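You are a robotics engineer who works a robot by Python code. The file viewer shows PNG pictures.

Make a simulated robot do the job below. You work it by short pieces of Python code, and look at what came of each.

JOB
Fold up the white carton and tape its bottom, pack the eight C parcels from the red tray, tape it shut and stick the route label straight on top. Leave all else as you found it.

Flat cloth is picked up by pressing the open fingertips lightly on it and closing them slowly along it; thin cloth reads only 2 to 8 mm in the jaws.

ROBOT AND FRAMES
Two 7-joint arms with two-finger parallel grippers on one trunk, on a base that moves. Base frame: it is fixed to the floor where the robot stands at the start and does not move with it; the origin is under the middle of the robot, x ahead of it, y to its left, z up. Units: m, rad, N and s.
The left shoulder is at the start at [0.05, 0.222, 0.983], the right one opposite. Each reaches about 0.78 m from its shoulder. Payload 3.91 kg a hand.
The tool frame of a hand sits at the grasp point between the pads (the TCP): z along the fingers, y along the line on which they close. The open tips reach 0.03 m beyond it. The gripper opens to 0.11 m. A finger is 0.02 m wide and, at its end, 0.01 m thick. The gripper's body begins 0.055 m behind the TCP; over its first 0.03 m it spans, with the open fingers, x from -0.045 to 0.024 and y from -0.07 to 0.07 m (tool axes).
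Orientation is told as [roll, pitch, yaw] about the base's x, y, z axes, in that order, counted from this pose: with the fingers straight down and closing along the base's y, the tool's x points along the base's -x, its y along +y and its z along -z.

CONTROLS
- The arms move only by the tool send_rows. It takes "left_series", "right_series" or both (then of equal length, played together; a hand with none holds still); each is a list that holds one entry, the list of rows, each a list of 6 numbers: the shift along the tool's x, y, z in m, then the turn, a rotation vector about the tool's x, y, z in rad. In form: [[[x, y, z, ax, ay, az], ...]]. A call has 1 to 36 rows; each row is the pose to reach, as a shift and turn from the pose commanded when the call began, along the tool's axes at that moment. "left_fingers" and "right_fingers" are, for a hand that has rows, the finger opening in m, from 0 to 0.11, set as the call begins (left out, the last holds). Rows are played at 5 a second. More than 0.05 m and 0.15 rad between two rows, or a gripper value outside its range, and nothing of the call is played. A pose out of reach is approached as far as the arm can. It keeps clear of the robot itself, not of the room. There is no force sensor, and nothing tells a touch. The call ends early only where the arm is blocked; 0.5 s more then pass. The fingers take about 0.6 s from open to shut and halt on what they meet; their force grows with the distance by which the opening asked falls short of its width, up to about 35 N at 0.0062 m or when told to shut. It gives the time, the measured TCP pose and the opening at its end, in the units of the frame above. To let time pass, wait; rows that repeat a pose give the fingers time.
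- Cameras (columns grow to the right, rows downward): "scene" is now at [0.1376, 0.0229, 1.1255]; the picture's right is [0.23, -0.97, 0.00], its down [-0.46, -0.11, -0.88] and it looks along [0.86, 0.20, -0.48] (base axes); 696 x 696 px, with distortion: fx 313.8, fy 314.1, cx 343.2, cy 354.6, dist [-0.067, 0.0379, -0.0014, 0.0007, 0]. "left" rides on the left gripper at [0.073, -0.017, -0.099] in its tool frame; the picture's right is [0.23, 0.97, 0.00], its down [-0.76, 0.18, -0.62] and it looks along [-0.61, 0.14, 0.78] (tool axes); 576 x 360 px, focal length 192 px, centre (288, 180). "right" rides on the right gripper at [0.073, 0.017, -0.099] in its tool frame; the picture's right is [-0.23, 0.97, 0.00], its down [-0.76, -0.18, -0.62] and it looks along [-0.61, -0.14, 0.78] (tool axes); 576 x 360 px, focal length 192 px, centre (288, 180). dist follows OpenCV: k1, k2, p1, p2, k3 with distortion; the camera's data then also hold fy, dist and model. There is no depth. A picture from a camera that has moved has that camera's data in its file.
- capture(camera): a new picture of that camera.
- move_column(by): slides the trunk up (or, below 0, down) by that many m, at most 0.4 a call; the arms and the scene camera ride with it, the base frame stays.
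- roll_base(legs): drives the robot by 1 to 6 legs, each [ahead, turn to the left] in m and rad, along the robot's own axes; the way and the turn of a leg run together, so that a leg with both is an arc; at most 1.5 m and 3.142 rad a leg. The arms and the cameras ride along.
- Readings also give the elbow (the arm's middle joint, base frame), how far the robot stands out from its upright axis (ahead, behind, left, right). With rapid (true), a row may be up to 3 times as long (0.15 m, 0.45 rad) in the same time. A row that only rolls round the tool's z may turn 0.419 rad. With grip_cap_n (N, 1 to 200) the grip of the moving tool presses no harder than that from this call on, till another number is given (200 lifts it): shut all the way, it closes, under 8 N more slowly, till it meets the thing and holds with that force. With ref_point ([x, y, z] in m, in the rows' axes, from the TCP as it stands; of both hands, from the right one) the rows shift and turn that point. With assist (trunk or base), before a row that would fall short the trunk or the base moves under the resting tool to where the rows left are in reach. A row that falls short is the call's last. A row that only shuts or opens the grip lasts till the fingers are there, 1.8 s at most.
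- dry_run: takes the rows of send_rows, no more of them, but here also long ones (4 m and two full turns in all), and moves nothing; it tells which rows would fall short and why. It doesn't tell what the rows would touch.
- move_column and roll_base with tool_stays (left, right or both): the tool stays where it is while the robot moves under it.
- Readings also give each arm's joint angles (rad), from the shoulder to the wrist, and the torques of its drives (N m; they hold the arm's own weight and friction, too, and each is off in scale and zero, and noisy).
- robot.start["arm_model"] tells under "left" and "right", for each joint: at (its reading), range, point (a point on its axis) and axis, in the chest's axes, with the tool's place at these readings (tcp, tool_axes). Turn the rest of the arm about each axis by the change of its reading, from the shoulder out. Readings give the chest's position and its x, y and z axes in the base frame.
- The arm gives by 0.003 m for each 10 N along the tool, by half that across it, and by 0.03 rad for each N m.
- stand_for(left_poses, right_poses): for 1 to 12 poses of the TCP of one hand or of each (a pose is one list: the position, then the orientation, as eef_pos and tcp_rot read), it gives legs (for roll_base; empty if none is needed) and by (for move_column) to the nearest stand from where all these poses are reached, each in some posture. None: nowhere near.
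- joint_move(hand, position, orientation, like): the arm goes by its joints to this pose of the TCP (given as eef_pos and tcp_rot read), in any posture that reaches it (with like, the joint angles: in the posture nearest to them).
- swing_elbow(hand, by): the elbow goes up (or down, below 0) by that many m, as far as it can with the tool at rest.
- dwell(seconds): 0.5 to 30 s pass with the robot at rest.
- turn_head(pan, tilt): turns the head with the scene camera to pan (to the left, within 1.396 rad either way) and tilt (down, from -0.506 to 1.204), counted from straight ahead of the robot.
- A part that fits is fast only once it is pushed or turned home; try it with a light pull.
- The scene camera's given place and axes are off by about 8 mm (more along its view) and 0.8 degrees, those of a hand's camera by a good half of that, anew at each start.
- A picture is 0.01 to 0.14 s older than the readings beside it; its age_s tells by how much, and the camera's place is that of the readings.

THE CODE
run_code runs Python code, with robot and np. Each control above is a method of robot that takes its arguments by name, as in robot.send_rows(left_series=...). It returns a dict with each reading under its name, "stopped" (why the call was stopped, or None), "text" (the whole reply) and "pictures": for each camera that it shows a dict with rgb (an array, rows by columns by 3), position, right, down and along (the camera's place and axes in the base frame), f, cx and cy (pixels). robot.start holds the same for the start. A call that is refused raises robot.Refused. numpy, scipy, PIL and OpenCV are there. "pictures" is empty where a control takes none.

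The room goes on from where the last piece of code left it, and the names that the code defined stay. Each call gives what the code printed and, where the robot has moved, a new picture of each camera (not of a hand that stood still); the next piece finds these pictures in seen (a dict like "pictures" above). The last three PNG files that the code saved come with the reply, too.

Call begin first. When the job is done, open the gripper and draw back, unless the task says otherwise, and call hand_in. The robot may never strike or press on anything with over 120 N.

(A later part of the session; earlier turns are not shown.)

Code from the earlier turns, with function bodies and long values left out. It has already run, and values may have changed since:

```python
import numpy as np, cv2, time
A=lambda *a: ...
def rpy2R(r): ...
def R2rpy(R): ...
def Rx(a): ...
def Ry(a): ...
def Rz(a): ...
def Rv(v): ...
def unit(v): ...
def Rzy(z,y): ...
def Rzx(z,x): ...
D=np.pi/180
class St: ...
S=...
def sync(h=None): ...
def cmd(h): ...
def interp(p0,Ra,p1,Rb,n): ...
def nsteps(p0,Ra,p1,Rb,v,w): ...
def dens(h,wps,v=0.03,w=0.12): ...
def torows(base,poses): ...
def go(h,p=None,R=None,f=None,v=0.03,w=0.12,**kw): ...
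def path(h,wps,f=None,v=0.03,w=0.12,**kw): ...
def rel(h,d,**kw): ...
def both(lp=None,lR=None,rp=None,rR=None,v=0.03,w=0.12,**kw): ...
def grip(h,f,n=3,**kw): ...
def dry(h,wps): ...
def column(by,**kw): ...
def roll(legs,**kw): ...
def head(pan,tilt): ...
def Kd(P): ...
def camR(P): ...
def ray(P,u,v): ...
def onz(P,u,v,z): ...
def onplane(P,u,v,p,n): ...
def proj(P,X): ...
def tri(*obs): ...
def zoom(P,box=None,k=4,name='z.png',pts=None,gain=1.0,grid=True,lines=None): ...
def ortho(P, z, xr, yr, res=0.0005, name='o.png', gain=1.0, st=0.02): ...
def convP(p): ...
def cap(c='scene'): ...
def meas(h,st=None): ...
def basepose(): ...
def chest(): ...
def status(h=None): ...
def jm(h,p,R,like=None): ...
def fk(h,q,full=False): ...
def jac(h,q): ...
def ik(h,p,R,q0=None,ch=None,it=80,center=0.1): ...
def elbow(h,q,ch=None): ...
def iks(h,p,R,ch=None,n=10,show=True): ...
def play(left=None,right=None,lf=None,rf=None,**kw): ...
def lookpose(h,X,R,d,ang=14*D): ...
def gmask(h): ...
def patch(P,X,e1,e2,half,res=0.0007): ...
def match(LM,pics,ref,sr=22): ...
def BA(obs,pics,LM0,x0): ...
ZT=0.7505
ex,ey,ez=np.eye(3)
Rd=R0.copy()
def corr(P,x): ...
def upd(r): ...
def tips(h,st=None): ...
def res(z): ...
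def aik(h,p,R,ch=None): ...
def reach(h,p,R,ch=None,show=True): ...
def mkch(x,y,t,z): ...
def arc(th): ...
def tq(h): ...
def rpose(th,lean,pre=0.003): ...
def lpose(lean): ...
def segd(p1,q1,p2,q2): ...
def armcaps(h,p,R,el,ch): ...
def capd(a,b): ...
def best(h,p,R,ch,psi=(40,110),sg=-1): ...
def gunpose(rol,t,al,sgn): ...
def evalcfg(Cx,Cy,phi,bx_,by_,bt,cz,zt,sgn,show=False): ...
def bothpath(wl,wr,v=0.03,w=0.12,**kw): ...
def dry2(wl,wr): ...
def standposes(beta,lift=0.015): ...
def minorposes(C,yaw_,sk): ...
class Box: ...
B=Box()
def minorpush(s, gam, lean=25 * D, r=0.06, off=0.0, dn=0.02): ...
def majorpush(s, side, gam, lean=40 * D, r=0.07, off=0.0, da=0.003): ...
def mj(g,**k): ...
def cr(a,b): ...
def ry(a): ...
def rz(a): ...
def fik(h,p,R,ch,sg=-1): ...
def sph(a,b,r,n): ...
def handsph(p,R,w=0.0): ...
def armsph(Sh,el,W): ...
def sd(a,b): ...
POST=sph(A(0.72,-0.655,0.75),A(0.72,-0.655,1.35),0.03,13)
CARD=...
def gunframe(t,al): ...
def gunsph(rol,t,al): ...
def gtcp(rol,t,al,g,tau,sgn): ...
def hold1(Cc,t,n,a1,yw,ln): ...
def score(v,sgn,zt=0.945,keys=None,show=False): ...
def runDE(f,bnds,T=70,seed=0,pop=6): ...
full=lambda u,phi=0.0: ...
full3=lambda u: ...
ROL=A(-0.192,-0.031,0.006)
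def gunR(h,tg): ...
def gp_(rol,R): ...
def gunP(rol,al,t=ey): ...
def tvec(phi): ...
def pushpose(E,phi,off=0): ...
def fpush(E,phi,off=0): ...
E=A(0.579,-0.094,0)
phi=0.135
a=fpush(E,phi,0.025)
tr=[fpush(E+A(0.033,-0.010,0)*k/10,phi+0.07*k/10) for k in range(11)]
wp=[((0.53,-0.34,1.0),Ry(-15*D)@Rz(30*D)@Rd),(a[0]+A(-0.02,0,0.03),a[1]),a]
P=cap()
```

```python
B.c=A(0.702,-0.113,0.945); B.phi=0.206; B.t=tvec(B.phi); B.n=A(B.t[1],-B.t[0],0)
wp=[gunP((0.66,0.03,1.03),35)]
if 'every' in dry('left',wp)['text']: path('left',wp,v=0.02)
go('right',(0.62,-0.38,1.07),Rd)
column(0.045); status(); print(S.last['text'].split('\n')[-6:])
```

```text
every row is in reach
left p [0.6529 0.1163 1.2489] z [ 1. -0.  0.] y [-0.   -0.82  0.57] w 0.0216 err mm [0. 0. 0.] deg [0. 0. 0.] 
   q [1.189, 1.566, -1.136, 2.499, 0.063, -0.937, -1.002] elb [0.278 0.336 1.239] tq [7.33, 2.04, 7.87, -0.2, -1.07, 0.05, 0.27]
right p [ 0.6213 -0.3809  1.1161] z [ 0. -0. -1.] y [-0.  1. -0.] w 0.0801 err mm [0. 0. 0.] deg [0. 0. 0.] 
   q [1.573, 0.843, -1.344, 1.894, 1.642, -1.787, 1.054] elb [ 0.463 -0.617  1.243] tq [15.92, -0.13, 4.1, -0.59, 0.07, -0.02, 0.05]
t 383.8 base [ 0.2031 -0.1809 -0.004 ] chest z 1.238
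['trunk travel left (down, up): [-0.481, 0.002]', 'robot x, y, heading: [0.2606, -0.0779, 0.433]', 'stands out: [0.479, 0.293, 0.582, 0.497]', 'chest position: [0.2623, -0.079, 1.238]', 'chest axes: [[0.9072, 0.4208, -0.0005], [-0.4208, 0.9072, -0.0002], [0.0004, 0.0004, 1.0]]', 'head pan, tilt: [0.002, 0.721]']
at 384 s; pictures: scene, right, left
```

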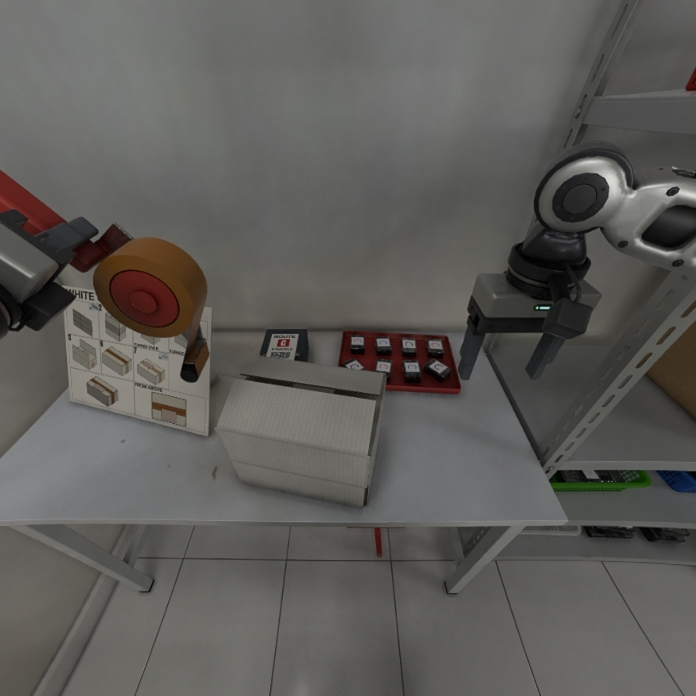

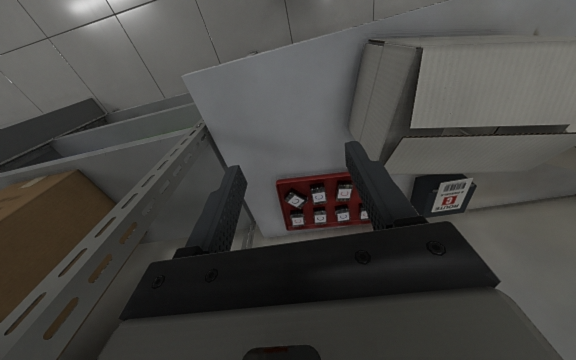

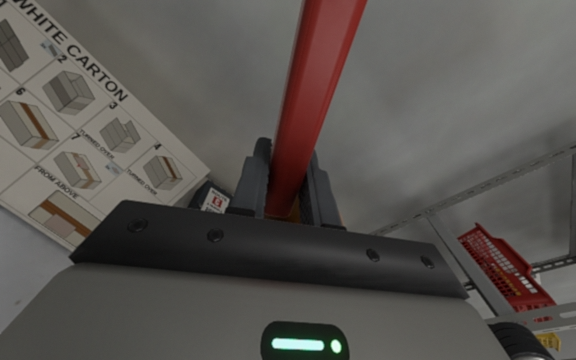

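```python
def wrap(a): return (a+np.pi)%(2*np.pi)-np.pi
def drive_to(x,y,back=False):
    b=basepose(); d=A(x-b[0],y-b[1]); th=np.arctan2(d[1],d[0])+(np.pi if back else 0)
    t=wrap(th-b[2])
    if abs(t)>0.01: roll([[0,float(t)]])
    b=basepose(); L=A(x-b[0],y-b[1])@A(np.cos(b[2]),np.sin(b[2])); roll([[float(L),0]]); print('at',basepose())
def turn_to(th):
    for k in range(2):
        t=wrap(th-basepose()[2])
        if abs(t)>0.012: roll([[0,float(t)]])
    print('at',basepose())
drive_to(0.268,-0.372,back=True); drive_to(0.343,-0.298); turn_to(0.80); head(-0.35,0.85); status()
```

```text
at [ 0.2688 -0.3662  1.901 ]
STOPPED: stopped in leg 1: the robot was blocked (the scanner: something stands in the base's way); the commanded pose is now the measured one
at [ 0.3187 -0.3218  0.702 ]
at [ 0.3175 -0.3202  0.792 ]
left p [0.4216 0.2129 1.2503] z [ 0.7   0.72 -0.  ] y [ 0.59 -0.57  0.58] w 0.0216 err mm [-0.1 -0.   0. ] deg [0. 0. 0.] 
   q [1.187, 1.567, -1.133, 2.496, 0.072, -0.93, -1.004] elb [0.002 0.094 1.24 ] tq [6.96, 2.53, 7.54, -0.14, -1.15, 0.1, 0.33]
right p [ 0.7547 -0.1582  1.1166] z [ 0.  0. -1.] y [-0.72  0.7  -0.  ] w 0.0801 err mm [ 0.1  0.  -0.1] deg [0.1 0.1 0. ] 
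   q [1.571, 0.841, -1.342, 1.894, 1.641, -1.787, 1.054] elb [ 0.814 -0.436  1.243] tq [15.25, -0.13, 3.87, -0.34, -0.03, 0.1, 0.05]
t 400.8 base [ 0.3175 -0.3202  0.793 ] chest z 1.2397
at 401 s; pictures: scene, right, left
```

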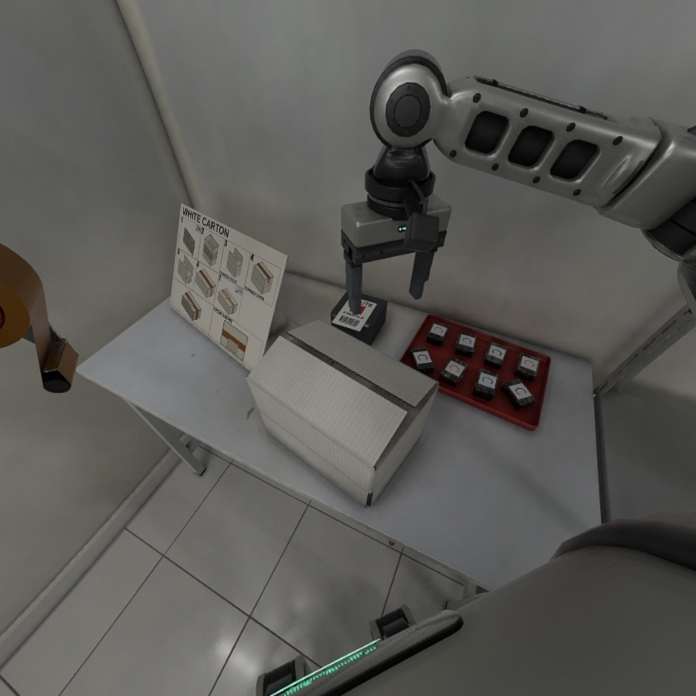

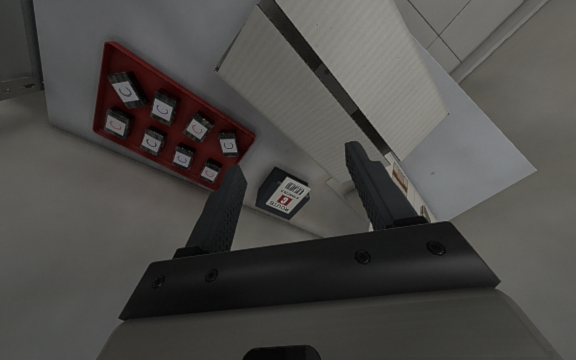

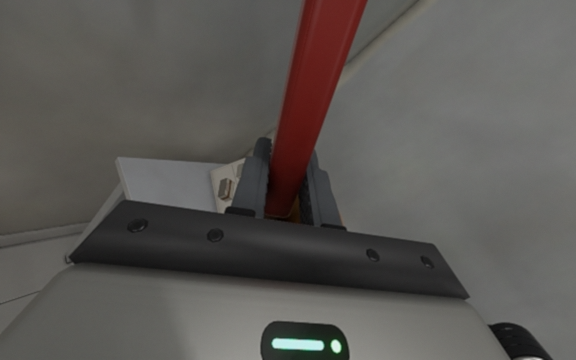

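```python
def score2(u,ch,show=False,aS=8,aE=55):
    a1,yw,ln=u; Cc=B.c; t=B.t; n=B.n
    if abs(np.sin(yw))<0.3: return -0.2
    pr_,Rr,w=hold1(Cc,t,n,a1,yw,ln); q2,m2,el2,Sh2=fik('right',pr_,Rr,ch); hr=handsph(pr_,Rr,w)
    ar=[np.vstack([hr,armsph(Sh2,e,hr[0,:3])]) for e in el2]; base=np.array([min(m/6,sd(a,POST)) for m,a in zip(m2,ar)]); sc=1
    for i,(a,z,al) in enumerate([(-0.143,-0.05,aS),(-0.135,0.012,aS),(-0.085,0.012,aS),(0.0,0.012,35),(0.13,0.012,aE),(0.143,-0.05,aE)]):
        rol=Cc+a*t+z*ez; p,R=gunP(rol,al,t); q,m,el,Sh=fik('left',p,R,ch); hl=np.vstack([handsph(p,R,0.02),gunsph(rol,t,al*D)])
        k=2+np.argmax(np.minimum(m[2:5],0.3)+A(0,0.01,0.005)); al_=np.vstack([hl,armsph(Sh,el[k],hl[0,:3])])
        if i<3: base=np.minimum(base,[sd(al_,a_) for a_ in ar])
        if show: print(i,np.round(q[k],2),round(m[k],2),round(sd(al_,CARD),3),np.round([sd(al_,a_) for a_ in ar],3))
    if show: print('R',np.round(q2[4],2),np.round(m2,2),np.round(base,3),w)
    return base[1:5].max()
for th in (0.793,0.9):
    ch=mkch(0.3175,-0.3202,th,1.2397)
    r=runDE(lambda u:score2(u,ch),[(0.0,0.05),(-1.5,1.5),(-0.7,0.8)],T=15,pop=10); print(th,-r.fun,r.x); score2(r.x,ch,True)
P=cap(); ortho(P,0.945,(0.55,0.84),(-0.30,0.08),res=0.0004,name='a.png',gain=1.5)
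```

```text
0.793 0.047631124459111836 [ 0.0436 -0.3047  0.4636]
0 [ 1.12  0.04 -1.84  2.06 -0.54 -1.09 -1.41] 0.44 0.364 [-0.045 -0.004  0.037  0.053  0.056  0.059]
1 [ 1.21  0.05 -1.69  2.16 -0.33 -1.12 -1.54] 0.35 0.371 [-0.06  -0.028  0.     0.026  0.048  0.053]
2 [ 1.2   0.2  -1.62  2.16 -0.31 -0.95 -1.55] 0.36 0.324 [-0.038 -0.009  0.02   0.042  0.048  0.048]
3 [ 1.13  0.53 -1.42  1.89 -0.26 -0.32 -1.09] 0.63 0.185 [-0.052 -0.052 -0.052 -0.052 -0.052 -0.052]
4 [ 0.99  0.42 -1.02  1.16  2.48 -0.41  2.6 ] 0.38 0.066 [-0.024 -0.024 -0.024 -0.024 -0.024 -0.024]
5 [ 1.19  0.39 -1.6   0.92 -2.68 -0.55  1.81] 0.18 0.042 [0.016 0.016 0.016 0.016 0.016 0.016]
R [ 1.38  0.52 -1.6   1.29  1.91 -1.47  1.41] [-0.08  0.06  0.22  0.38  0.53  0.67] [-0.06  -0.028  0.     0.026  0.048  0.048] 0.11
0.9 0.04982318269323918 [ 0.0461 -0.3047  0.412 ]
0 [ 1.12 -0.03 -1.84  2.01 -0.53 -1.   -1.4 ] 0.37 0.364 [-0.049 -0.003  0.034  0.054  0.058  0.063]
1 [ 1.21 -0.03 -1.69  2.1  -0.31 -1.03 -1.54] 0.37 0.371 [-0.059 -0.032 -0.002  0.028  0.05   0.055]
2 [ 1.21  0.11 -1.63  2.08 -0.29 -0.87 -1.55] 0.43 0.324 [-0.035 -0.005  0.025  0.044  0.05   0.05 ]
3 [ 1.17  0.4  -1.46  1.78 -0.25 -0.25 -1.08] 0.73 0.185 [-0.05 -0.05 -0.05 -0.05 -0.05 -0.05]
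4 [ 1.07  0.25 -1.09  0.99  2.57 -0.48  2.51] 0.29 0.066 [-0.024 -0.024 -0.024 -0.024 -0.024 -0.024]
5 [ 1.21  0.17 -1.64  0.69 -2.76 -0.65  1.91] 0.1 0.042 [0.014 0.014 0.014 0.014 0.014 0.014]
R [ 1.37  0.7  -1.57  1.46  1.85 -1.43  1.51] [-0.11  0.05  0.22  0.4   0.57  0.65] [-0.059 -0.032 -0.002  0.028  0.05   0.05 ] 0.11
at 401 s; pictures: a.png
```

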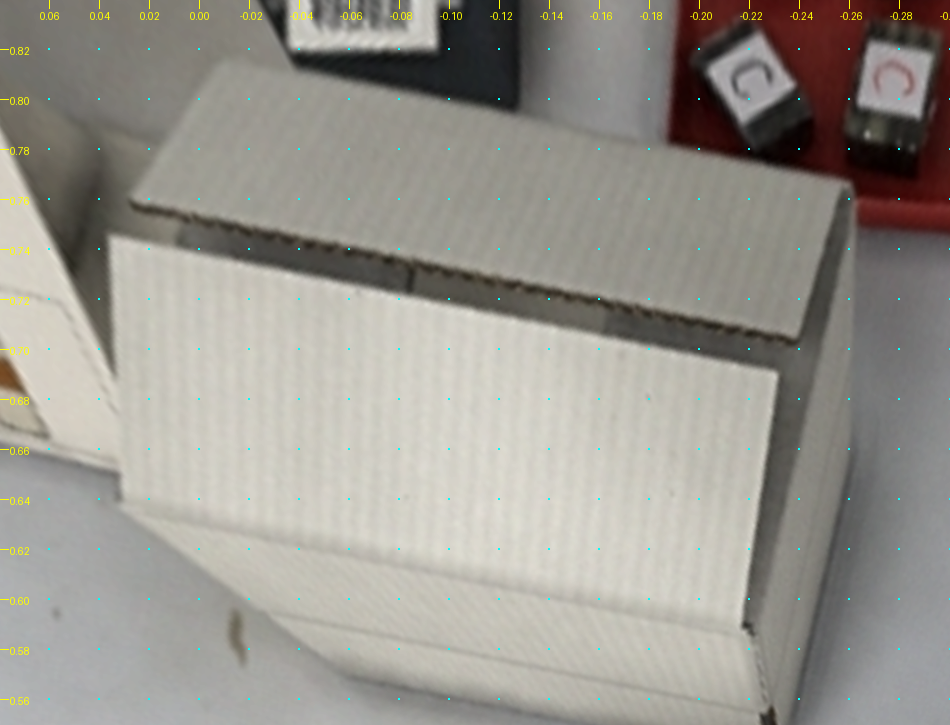

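```python
B.c=A(0.702,-0.1145,0.945); B.zb=ZT
def bp(a,n,z): return B.c+a*B.t+n*B.n+z*ez
def boxd(sp,up=0.0):
    d=sp[:,:3]-B.c; l=np.c_[np.abs(d@B.t)-0.131,np.abs(d@B.n)-0.092,d[:,2]-up]
    return (np.linalg.norm(np.maximum(l,0),axis=1)+np.minimum(l.max(1),0)-sp[:,3]).min()
GUNT=np.vstack([sph(A(0.09,0,0.006),A(-0.02,0,0.006),0.017,4),[[-0.088,0.029,0.004,0.056]],[[-0.192,-0.031,0.006,0.0115]],[[-0.15,-0.005,0.006,0.018]]])
def lsph(p,R,gun=True,w=0.02):
    hs=handsph(p,R,w); return np.vstack([hs,np.c_[p+GUNT[:,:3]@R.T,GUNT[:,3]]]) if gun else hs
def fullsph(h,p,R,k=3,gun=False,w=0.05):
    q,m,el,Sh=fik(h,p,R,chest()); hs=lsph(p,R,gun,w); return np.vstack([hs,armsph(Sh,el[k],hs[0,:3])]),m[k],q[k]
def check(h,wps,start=None,other=None,gun=True,up=0.032,every=2):
    o='right' if h=='left' else 'left'; sv=S.cmd[h]
    if start is not None: S.cmd[h]=start
    tr=dens(h,wps,0.03,0.12); S.cmd[h]=sv
    so=fullsph(o,*(other or cmd(o)),k=4 if o=='right' else 3,gun=gun and o=='left',w=0.11 if o=='right' else 0.02)[0]; out=[]
    for p,R in tr:
        s_,m,q=fullsph(h,p,R,k=4 if h=='right' else 3,gun=gun and h=='left',w=0.11 if h=='right' else 0.02)
        out.append((m,sd(s_,so),boxd(s_,up),sd(s_,CARD),sd(s_,POST)))
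    out=np.array(out); print(h,len(tr),'min margin,other,box,card,post',np.round(out.min(0),3),'at',out.argmin(0)); return out
def holdpose(a1,yw,ln,w=0.11,dz=0.0,dn=0.0):
    p,R,_=hold1(B.c,B.t,B.n,a1,yw,ln)
    return bp(a1,dn,dz)-R@A(-0.009*np.sign(ln),0,0.029),R
H1=lambda dz=0,dn=0: holdpose(0.04,-0.38,0.45,dz=dz,dn=dn)
Rw=(A(0.90,-0.27,1.06),H1()[1])
check('right',[Rw]); dry('right',[Rw])
LS=lambda a,z,al,n=0: gunP(bp(a,n,z),al,B.t)
wl=[LS(0.16,0.10,40,-0.05),LS(0.0,0.07,35,-0.02),LS(-0.16,0.06,20),LS(-0.17,0.0,10),LS(-0.165,-0.05,8)]
check('left',wl,other=Rw); dry('left',wl)
check('right',[H1(0.06,0.04),H1(0.04),H1(0)],start=Rw,other=wl[-1]);
```

```text
right 7 min margin,other,box,card,post [0.152 0.317 0.081 0.258 0.09 ] at [6 0 3 0 5]
every row is in reach
left 28 min margin,other,box,card,post [-0.051  0.093  0.018  0.156  0.254] at [10 22 21  9 25]
every row is in reach
right 12 min margin,other,box,card,post [ 0.185  0.043 -0.032  0.137  0.1  ] at [ 0 11 11 11  0]
at 401 s; pictures: scene
```

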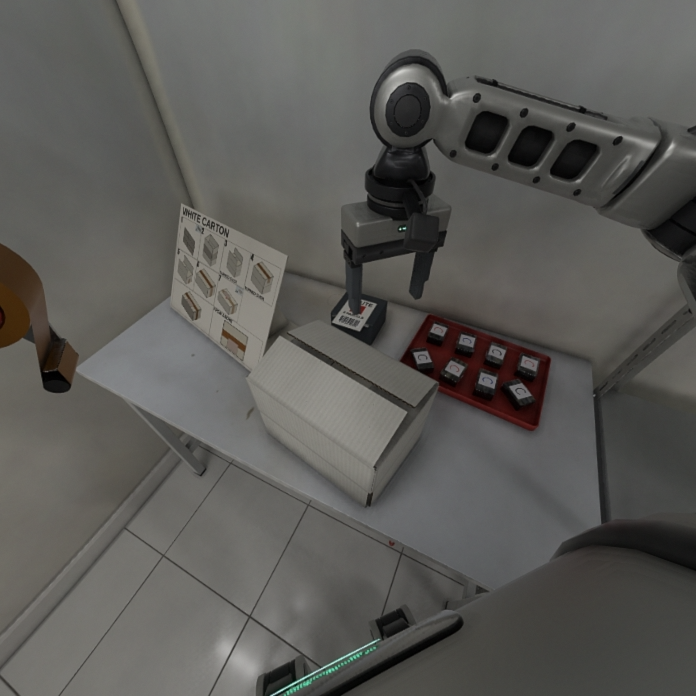

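```python
go('right',*Rw,f=0.11)
wl=[LS(0.16,0.10,40,-0.04),LS(0.0,0.075,35,-0.01),LS(-0.17,0.065,20),LS(-0.175,0.0,10),LS(-0.165,-0.05,8)]
path('left',wl,v=0.025); status()
tape=[LS(-0.143,-0.05,8),LS(-0.143,0.0,8),LS(-0.13,0.012,8),LS(-0.07,0.012,8),LS(0,0.012,35),LS(0.13,0.012,58),LS(0.143,0,58),LS(0.143,-0.05,58),LS(0.15,-0.05,25)]
dry('left',tape); dry('right',[H1(0.06,0.04),H1(0.04),H1(0)])
```

```text
left p [ 0.6619 -0.2802  1.0882] z [ 0.98 -0.21 -0.  ] y [-0.2  -0.97  0.14] w 0.0216 err mm [ 0.4 -1.5 -1.2] deg [-0.   0.2 -0.2] 
   q [0.998, -0.003, -1.806, 2.063, -0.56, -1.107, -1.527] elb [0.384 0.035 1.078] tq [9.26, -4.56, 7.86, 4.55, -1.3, 0.1, 0.16]
right p [ 0.8987 -0.2679  1.0573] z [-0.43 -0.08 -0.9 ] y [-0.18  0.98 -0.  ] w 0.1099 err mm [-1.3  2.1 -2.7] deg [-0.1  0.1  0.4] 
   q [1.424, 1.014, -1.377, 1.236, 1.822, -1.908, 0.895] elb [ 0.808 -0.489  1.22 ] tq [15.74, 1.49, 3.6, 0.2, 0.3, -0.22, 0.04]
t 410.2 base [ 0.3175 -0.3202  0.793 ] chest z 1.2418
every row is in reach
every row is in reach
at 410 s; pictures: scene, right, left
```

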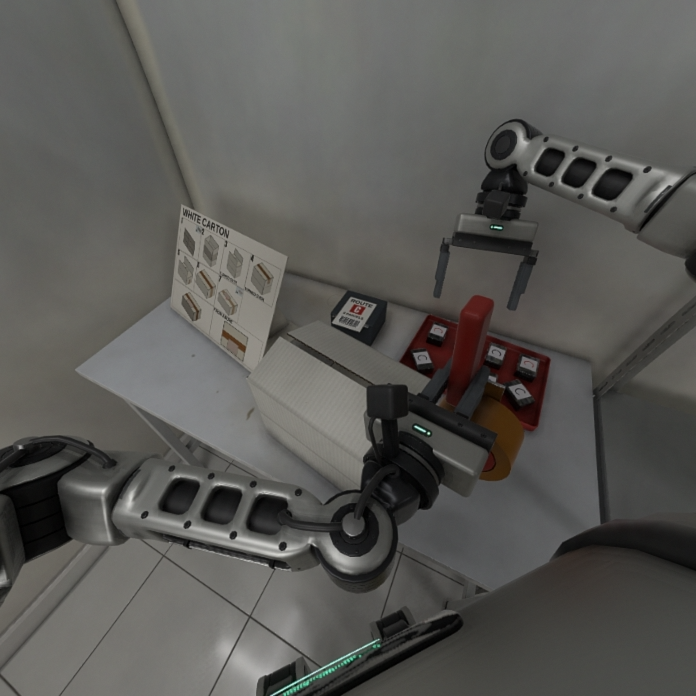

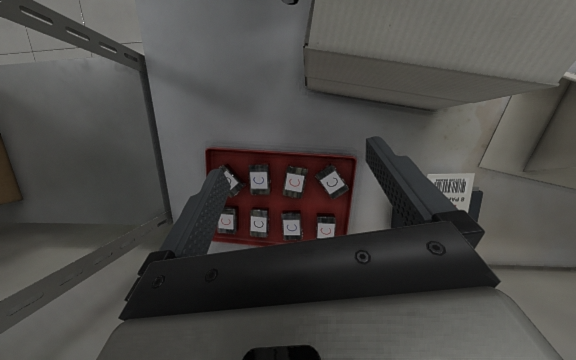

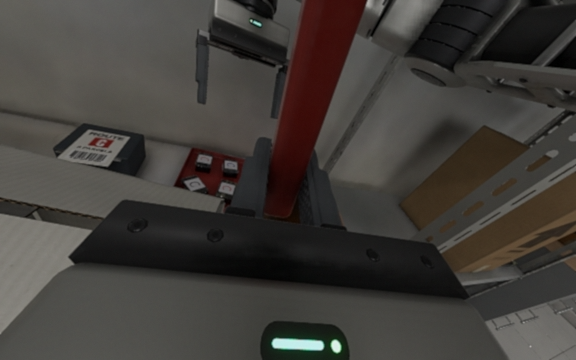

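```python
Ptray=cap('right')
R=Rv(ey*12*D)@Rw[1]
go('right',(0.86,-0.275,1.02),R); P=cap('right')
p,Rl=meas('left'); rol=p+Rl@ROL
ln=[[bp(-0.131,-0.092,0),bp(-0.131,0.092,0),bp(0.131,0.092,0)],[bp(-0.131,0.092,0),bp(-0.131,0.092,-0.105)]]
zoom(P,(220,0,400,140),7,'a.png',gain=1.8,pts=[rol-Rl[:,2]*0.0255,rol+Rl[:,2]*0.0255],lines=ln)
```

```text
at 411 s; pictures: scene, right, a.png
```

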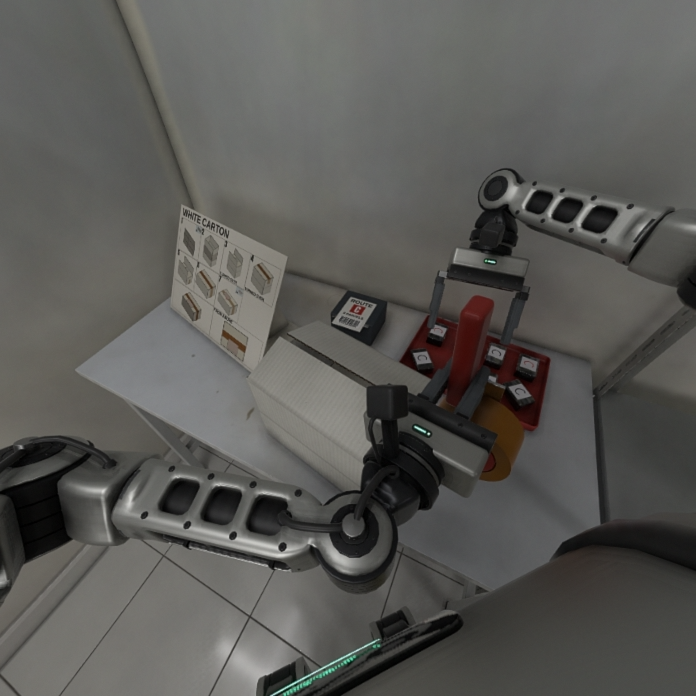

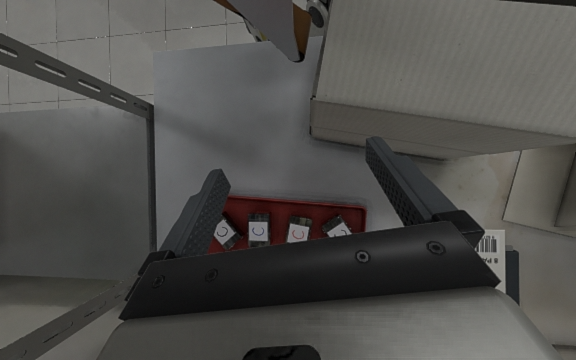

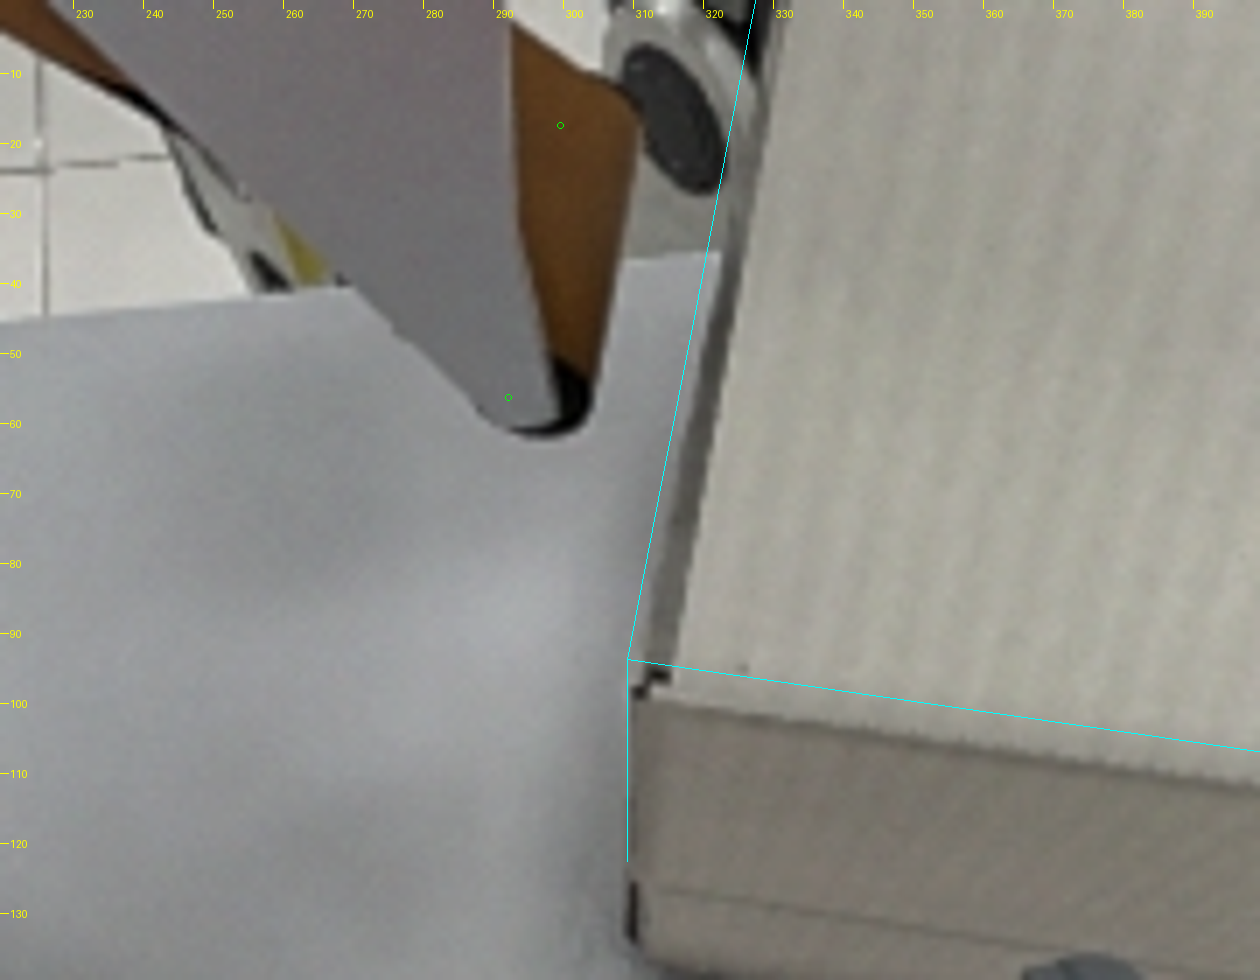

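```python
SIG=A(0.6,0.7,0.35,0.35,0.13,0.15,0.04)
def force(h,pt,tq0,tq1=None):
    q=S.last[h+'_joint angles']; cp,cR=chest(); P_,Rt,pts,axs=fk(h,q,True); pts=pts@cR.T+cp; axs=axs@cR.T
    J=np.cross(axs,pt-pts); d=(tq(h) if tq1 is None else tq1)-tq0
    return -np.linalg.lstsq(J/SIG[:,None],d/SIG,rcond=None)[0]     # force on the robot
def loc(v): return A(v@B.t,v@B.n,v[2])
path('right',[Rw,H1(0.07,0.04),H1(0.04)],v=0.025); tr0=tq('right'); status('right')
for dz in (0.025,0.012,0.004,0.0,-0.003,-0.006):
    go('right',*H1(dz),v=0.004); p,R=meas('right'); c=p+R@A(-0.009,0,0.029); print(dz,np.round(loc(c-B.c)*1000,1),np.round(loc(force('right',c,tr0)),1))
P=cap('right'); zoom(P,(0,0,576,240),2.5,'a.png',gain=1.6)
```

```text
right p [ 0.7145 -0.0736  1.0165] z [-0.43 -0.07 -0.9 ] y [-0.17  0.99  0.  ] w 0.1099 err mm [-0.1  1.   1.5] deg [ 0.1  0.1 -0.3] 
   q [1.342, 0.534, -1.391, 1.389, 1.815, -1.642, 1.482] elb [ 0.794 -0.348  1.185] tq [19.12, 0.46, 3.93, 0.56, 0.48, 0.04, -0.02]
t 414.6 base [ 0.3175 -0.3202  0.793 ] chest z 1.242
0.025 [38.3 -1.4 26.5] [0.2 0.7 2.1]
0.012 [39.9 -0.7 14.1] [-0.6  0.5  5.2]
0.004 [39.7 -1.7  5.1] [-1.   0.6  6.7]
0.0 [40.  -0.4  1.3] [-1.7  0.6  7. ]
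-0.003 [39.4 -0.7  0.9] [-2.1  0.4  7.8]
-0.006 [39.3 -0.7  0.8] [-3.5  0.8 12.7]
at 419 s; pictures: scene, right, a.png
```

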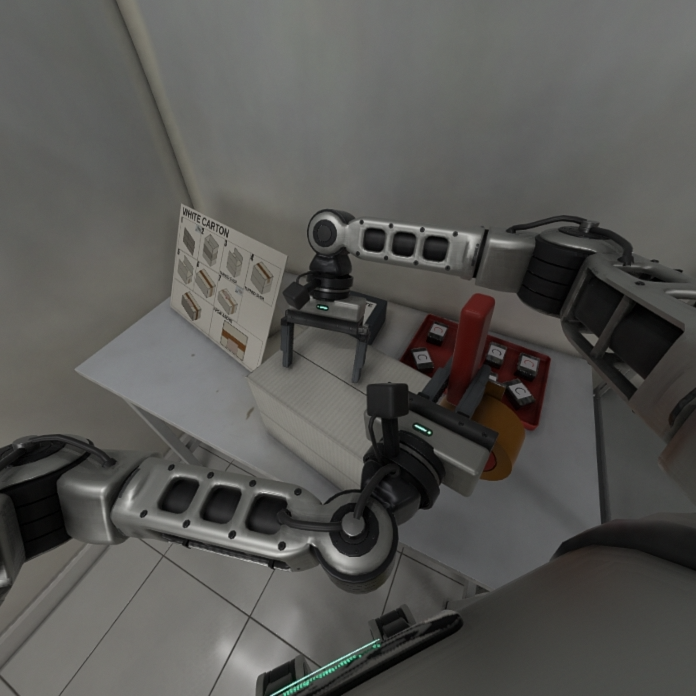

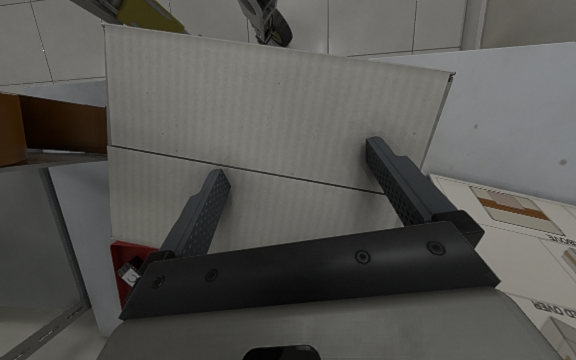

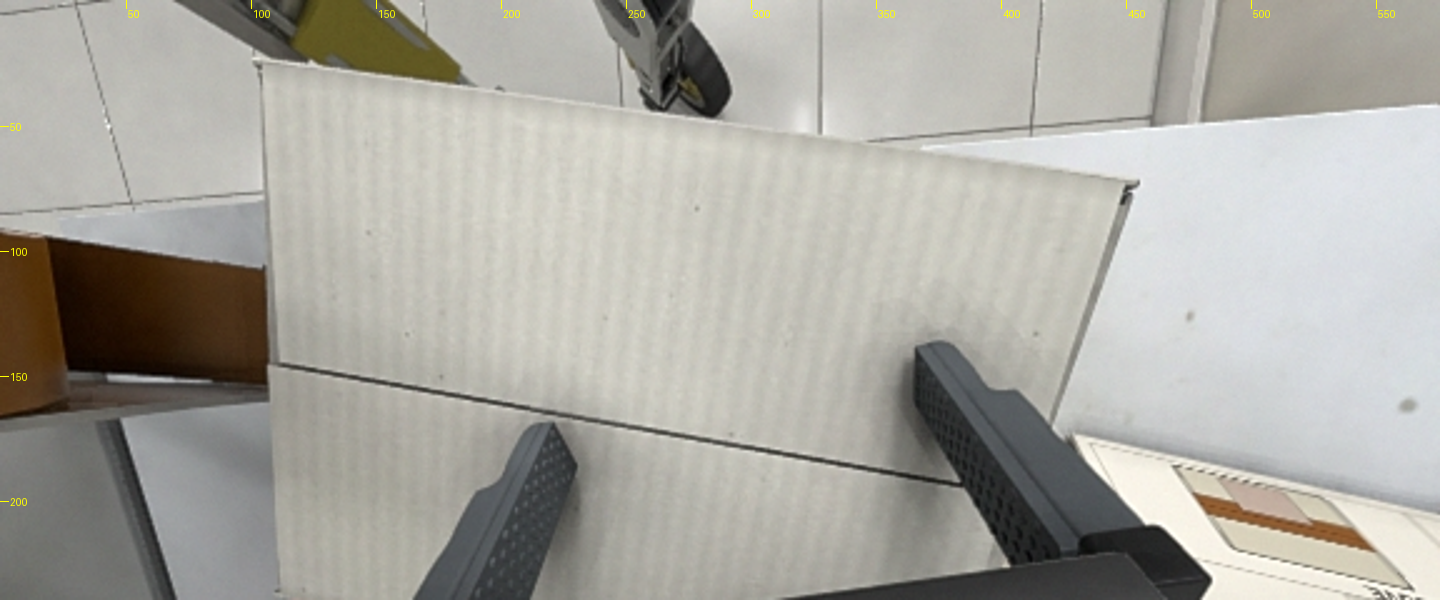

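```python
def borth(P,z=0.0,name='o.png',ar=(-0.18,0.18),nr=(-0.12,0.12),res=0.0003,gain=1.6):
    # box axes: left=+t, up=+n
    Q=dict(P); M=np.array([B.n,B.t,ez]); Q['position']=M@(P['position']-B.c)
    for k in('right','down','along'): Q[k]=M@P[k]
    return ortho(Q,z,nr,ar,res=res,name=name,gain=gain)
go('right',*H1(-0.009),v=0.002)
borth(cap('right'),0.001,'a.png')
tl0=np.mean([tq('left') for k in range(1)],0)
def gstat(tag=''):
    p,R=meas('left'); rol=p+R@ROL; pc,Rc=cmd('left')
    print(tag,'rol',np.round(loc(rol-B.c)*1000,1),'dev',np.round(loc(rol-pc-Rc@ROL)*1000,1),'F',np.round(loc(force('left',rol,tl0)),1),'t7 %.2f'%(tq('left')[6]-tl0[6]),'w',S.last['left_width'])
go('left',*LS(-0.152,-0.052,8),v=0.004); tl0=tq('left')
for a in (-0.149,-0.146,-0.144,-0.142,-0.140):
    go('left',*LS(a,-0.052,8)); gstat(a)
```

```text
-0.149 rol [-151.4   -1.3  -52.9] dev [-2.4 -1.3 -0.9] F [ 0.1  0.6 -0.3] t7 0.01 w 0.0216
-0.146 rol [-146.8   -1.5  -53.4] dev [-0.8 -1.5 -1.4] F [ 0.2 -1.   1. ] t7 0.05 w 0.0216
-0.144 rol [-144.3   -1.2  -52.4] dev [-0.3 -1.2 -0.4] F [-0.   0.6 -0.4] t7 -0.01 w 0.0216
-0.142 rol [-144.9   -1.4  -53.2] dev [-2.9 -1.4 -1.2] F [-1.1  2.2 -1.2] t7 -0.22 w 0.0216
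-0.14 rol [-145.6   -0.8  -52.1] dev [-5.6 -0.8 -0.1] F [-2.7 -0.4  0.6] t7 -0.54 w 0.0216
at 424 s; pictures: scene, left, a.png
```

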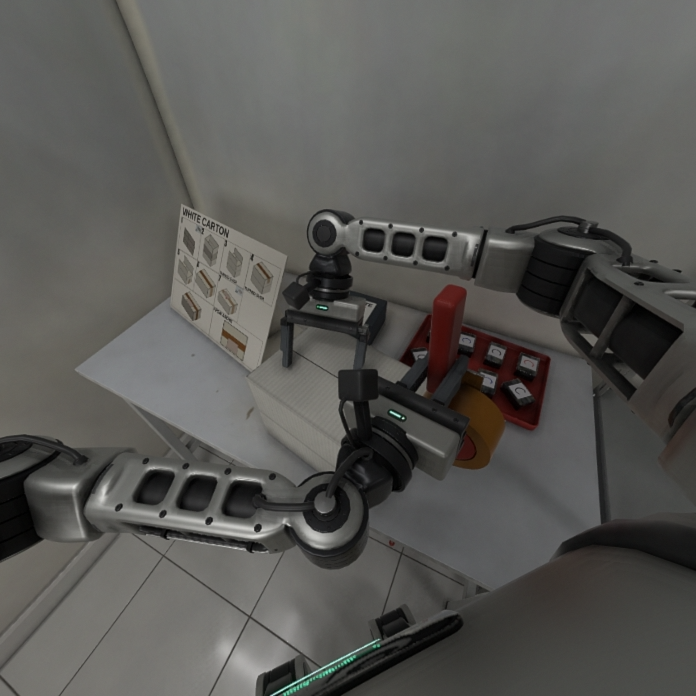

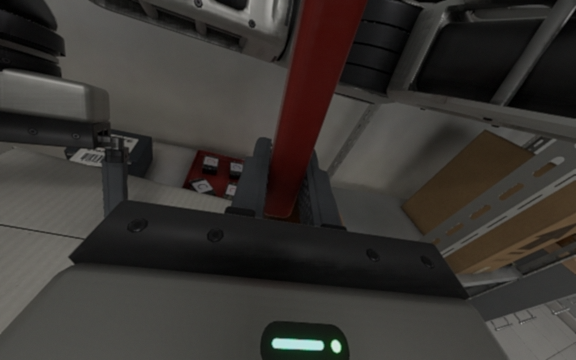

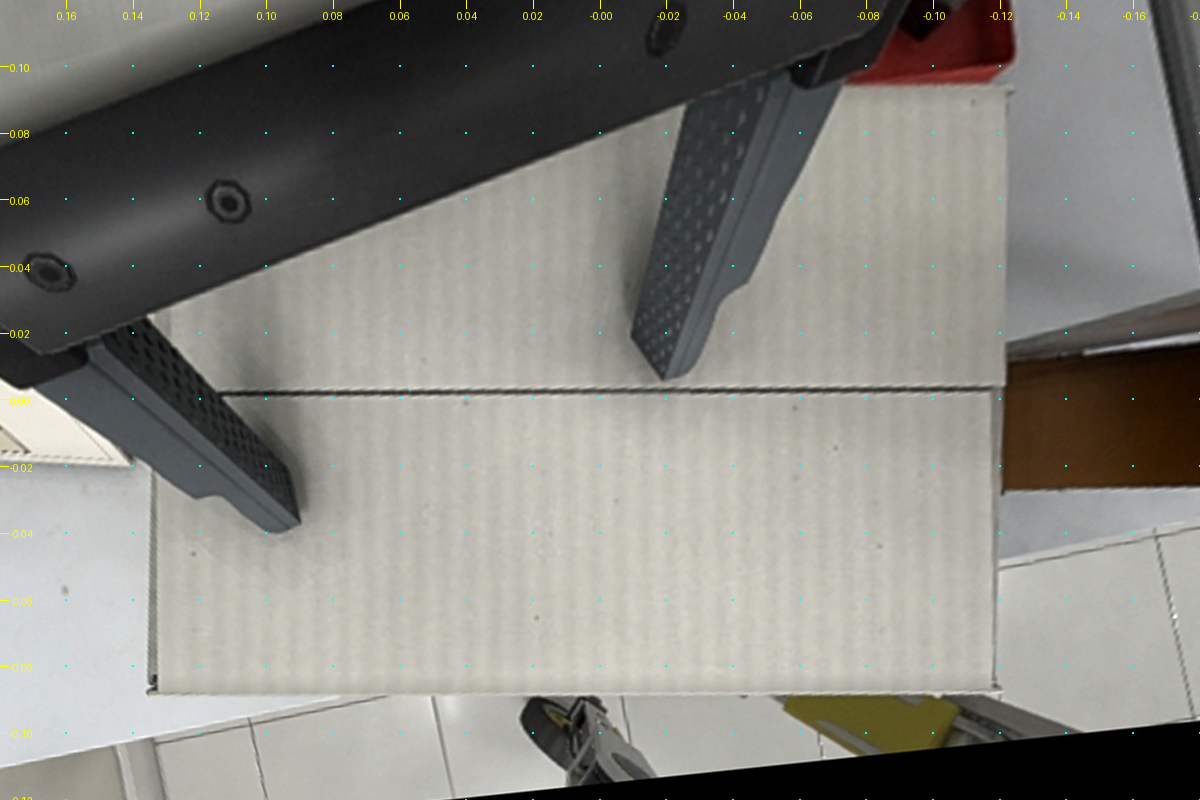

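```python
go('left',*LS(-0.137,-0.052,8)); gstat('press'); robot.dwell(seconds=0.5)
for z in (-0.046,-0.040,-0.032,-0.022):
    go('left',*LS(-0.137,z,8),v=0.003); gstat(z)
```

```text
press rol [-143.5   -2.5  -52.6] dev [-6.5 -2.5 -0.6] F [-4.4  0.8  0. ] t7 -0.85 w 0.0216
-0.046 rol [-144.2   -1.3  -47.1] dev [-7.2 -1.3 -1.1] F [-4.3  0.6 -0.7] t7 -0.83 w 0.0216
-0.04 rol [-143.9   -1.9  -41.2] dev [-6.9 -1.9 -1.2] F [-3.5 -0.4  0. ] t7 -0.69 w 0.0216
-0.032 rol [-141.8   -3.1  -33.4] dev [-4.8 -3.1 -1.4] F [-4.3  0.2 -0.6] t7 -0.85 w 0.0216
-0.022 rol [-142.7   -0.7  -22.5] dev [-5.7 -0.7 -0.5] F [-3.5 -1.3  1.1] t7 -0.69 w 0.0216
at 429 s; pictures: scene, left
```

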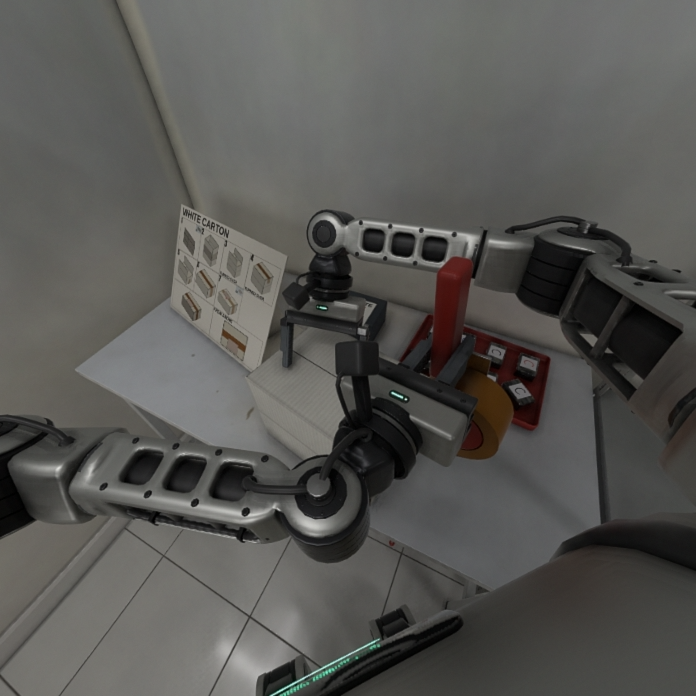

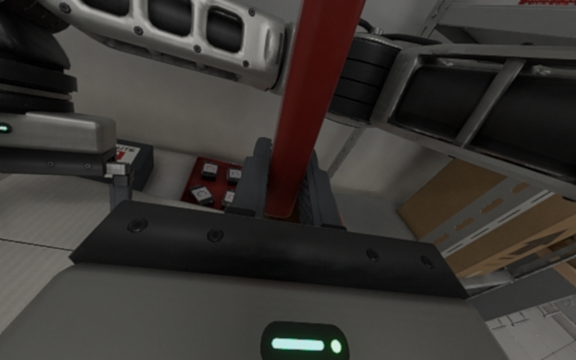

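```python
go('left',*LS(-0.1445,-0.022,8),v=0.002); gstat()
path('right',[H1(0.0),H1(0.04),H1(0.07,0.04)],v=0.012)
Rv_=Rv(ey*14*D)@Rz(10*D)@Rw[1]
wp=[(A(0.86,-0.25,1.04),Rw[1]),(A(0.85,-0.345,0.985),Rv_)]
check('right',wp)
if 'every' in dry('right',wp)['text']:
    path('right',wp); P=cap('right'); u,v=proj(P,bp(-0.131,0,-0.04))[0]; print(u,v)
    zoom(P,(u-70,max(0,v-60),u+70,max(0,v-60)+130),8,'a.png',gain=1.9)
```

```text
rol [-143.1   -1.   -22.5] dev [ 1.4 -1.  -0.5] F [-1.  -0.3  0.5] t7 -0.19 w 0.0216
right 11 min margin,other,box,card,post [0.102 0.084 0.035 0.162 0.048] at [10  0  3  0 10]
every row is in reach
414.29915647678064 39.269868240698
at 436 s; pictures: scene, right, a.png
```

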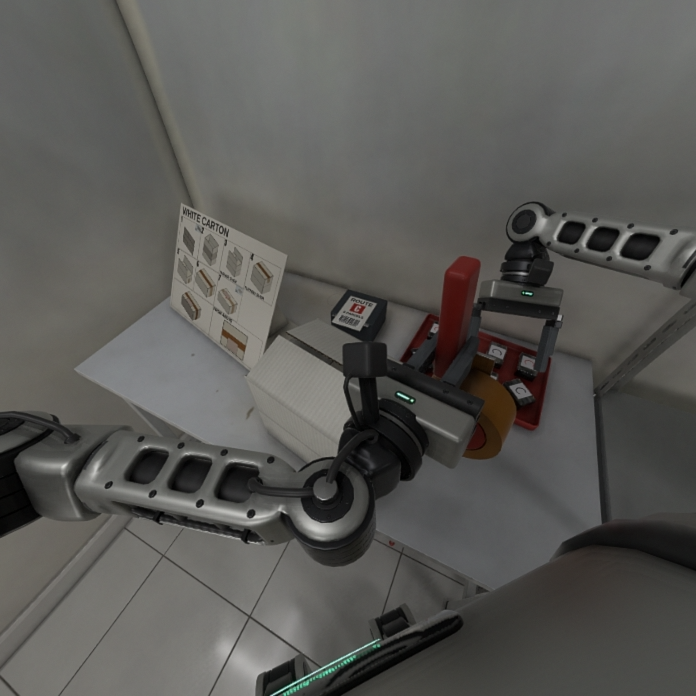

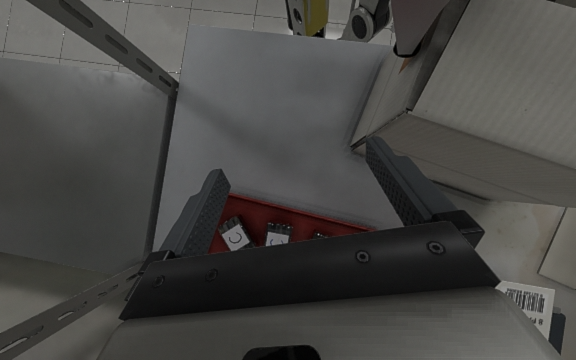

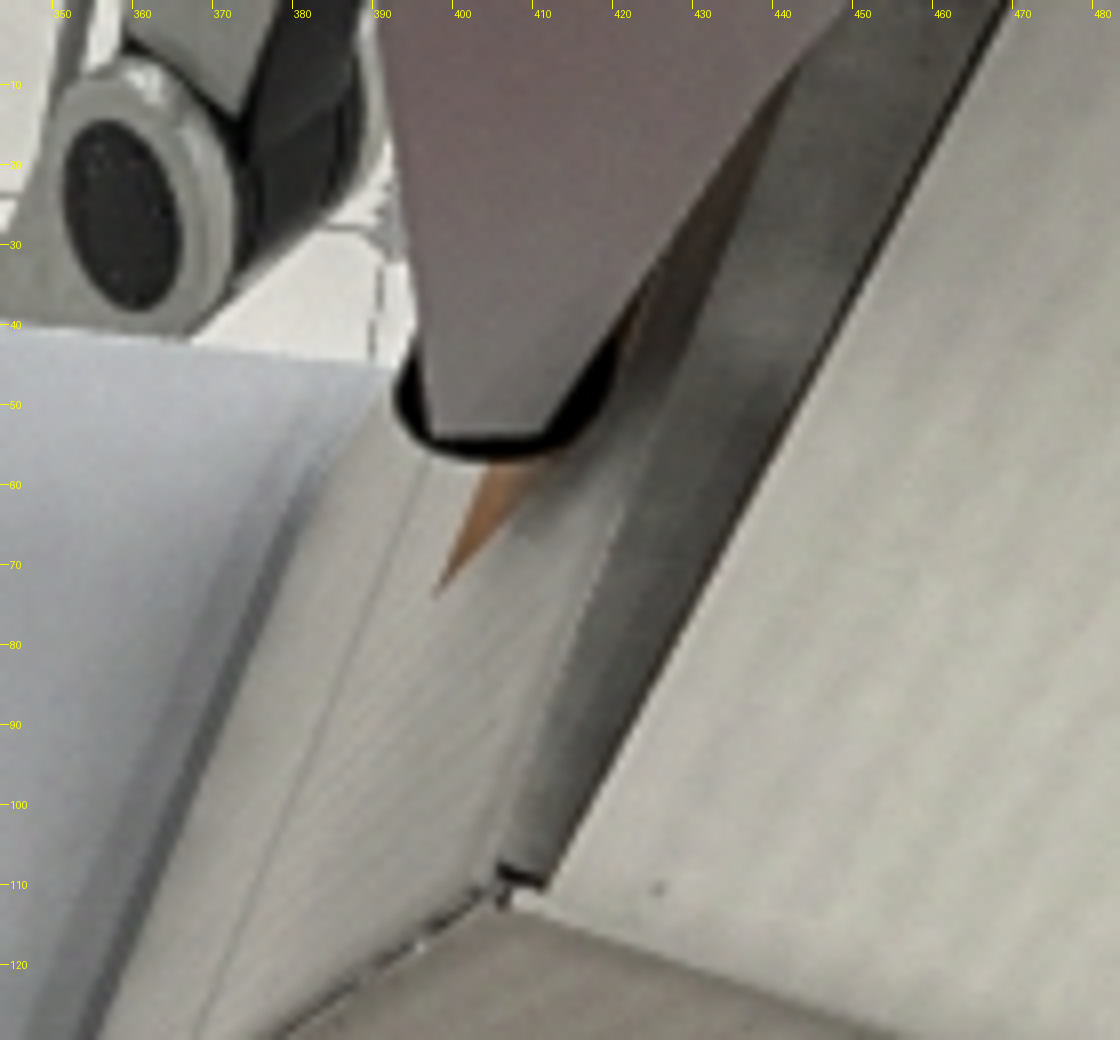

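```python
print('tape end',loc(onplane(P,398,74,bp(-0.131,0,0),B.t)-B.c),'corner',loc(onz(P,407,111,0.943)-B.c))
path('right',[(A(0.86,-0.25,1.04),Rw[1]),H1(0.07,0.04),H1(0.04)],v=0.025); tr0=tq('right')
go('right',*H1(-0.009),v=0.005); borth(cap('right'),0.0,'b.png',res=0.0005)
go('left',*LS(-0.137,-0.022,8),v=0.002); gstat()
for a,z in ((-0.137,-0.010),(-0.137,-0.003),(-0.135,0.003),(-0.131,0.0065),(-0.125,0.007),(-0.115,0.007),(-0.10,0.007)):
    go('left',*LS(a,z,8,0.001),v=0.003); gstat((a,z))
P=cap('right'); zoom(P,(40,60,240,220),6,'a.png',gain=1.7)
```

```text
tape end [-0.131   0.0328 -0.0512] corner [-0.1256  0.0953 -0.002 ]
 rol [-142.8   -2.5  -22.7] dev [-5.8 -2.5 -0.7] F [-3.1 -0.1 -0. ] t7 -0.60 w 0.0216
(-0.137, -0.01) rol [-142.9   -0.3  -10.9] dev [-5.9 -1.3 -0.9] F [-3.6 -1.3  1.1] t7 -0.71 w 0.0216
(-0.137, -0.003) rol [-142.6   -0.8   -5. ] dev [-5.6 -1.8 -2. ] F [-3.7 -0.4 -0.2] t7 -0.72 w 0.0216
(-0.135, 0.003) rol [-138.6    0.4    1.9] dev [-3.6 -0.6 -1.1] F [-3.1 -1.4  2.9] t7 -0.61 w 0.0216
(-0.131, 0.0065) rol [-136.6   -0.7    4.9] dev [-5.6 -1.7 -1.6] F [-3.4 -1.7  3.3] t7 -0.67 w 0.0216
(-0.125, 0.007) rol [-134.3   -0.5    7.3] dev [-9.3 -1.5  0.3] F [-4.8 -1.9  4.9] t7 -0.96 w 0.0216
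(-0.115, 0.007) rol [-128.4   -0.6    8.4] dev [-13.4  -1.6   1.4] F [-6.9  0.1  6.5] t7 -1.38 w 0.0223
(-0.1, 0.007) rol [-114.2    0.6    9.6] dev [-14.2  -0.4   2.6] F [-7.1 -1.5  7.1] t7 -1.41 w 0.0236
at 450 s; pictures: scene, right, left, b.png, a.png
```

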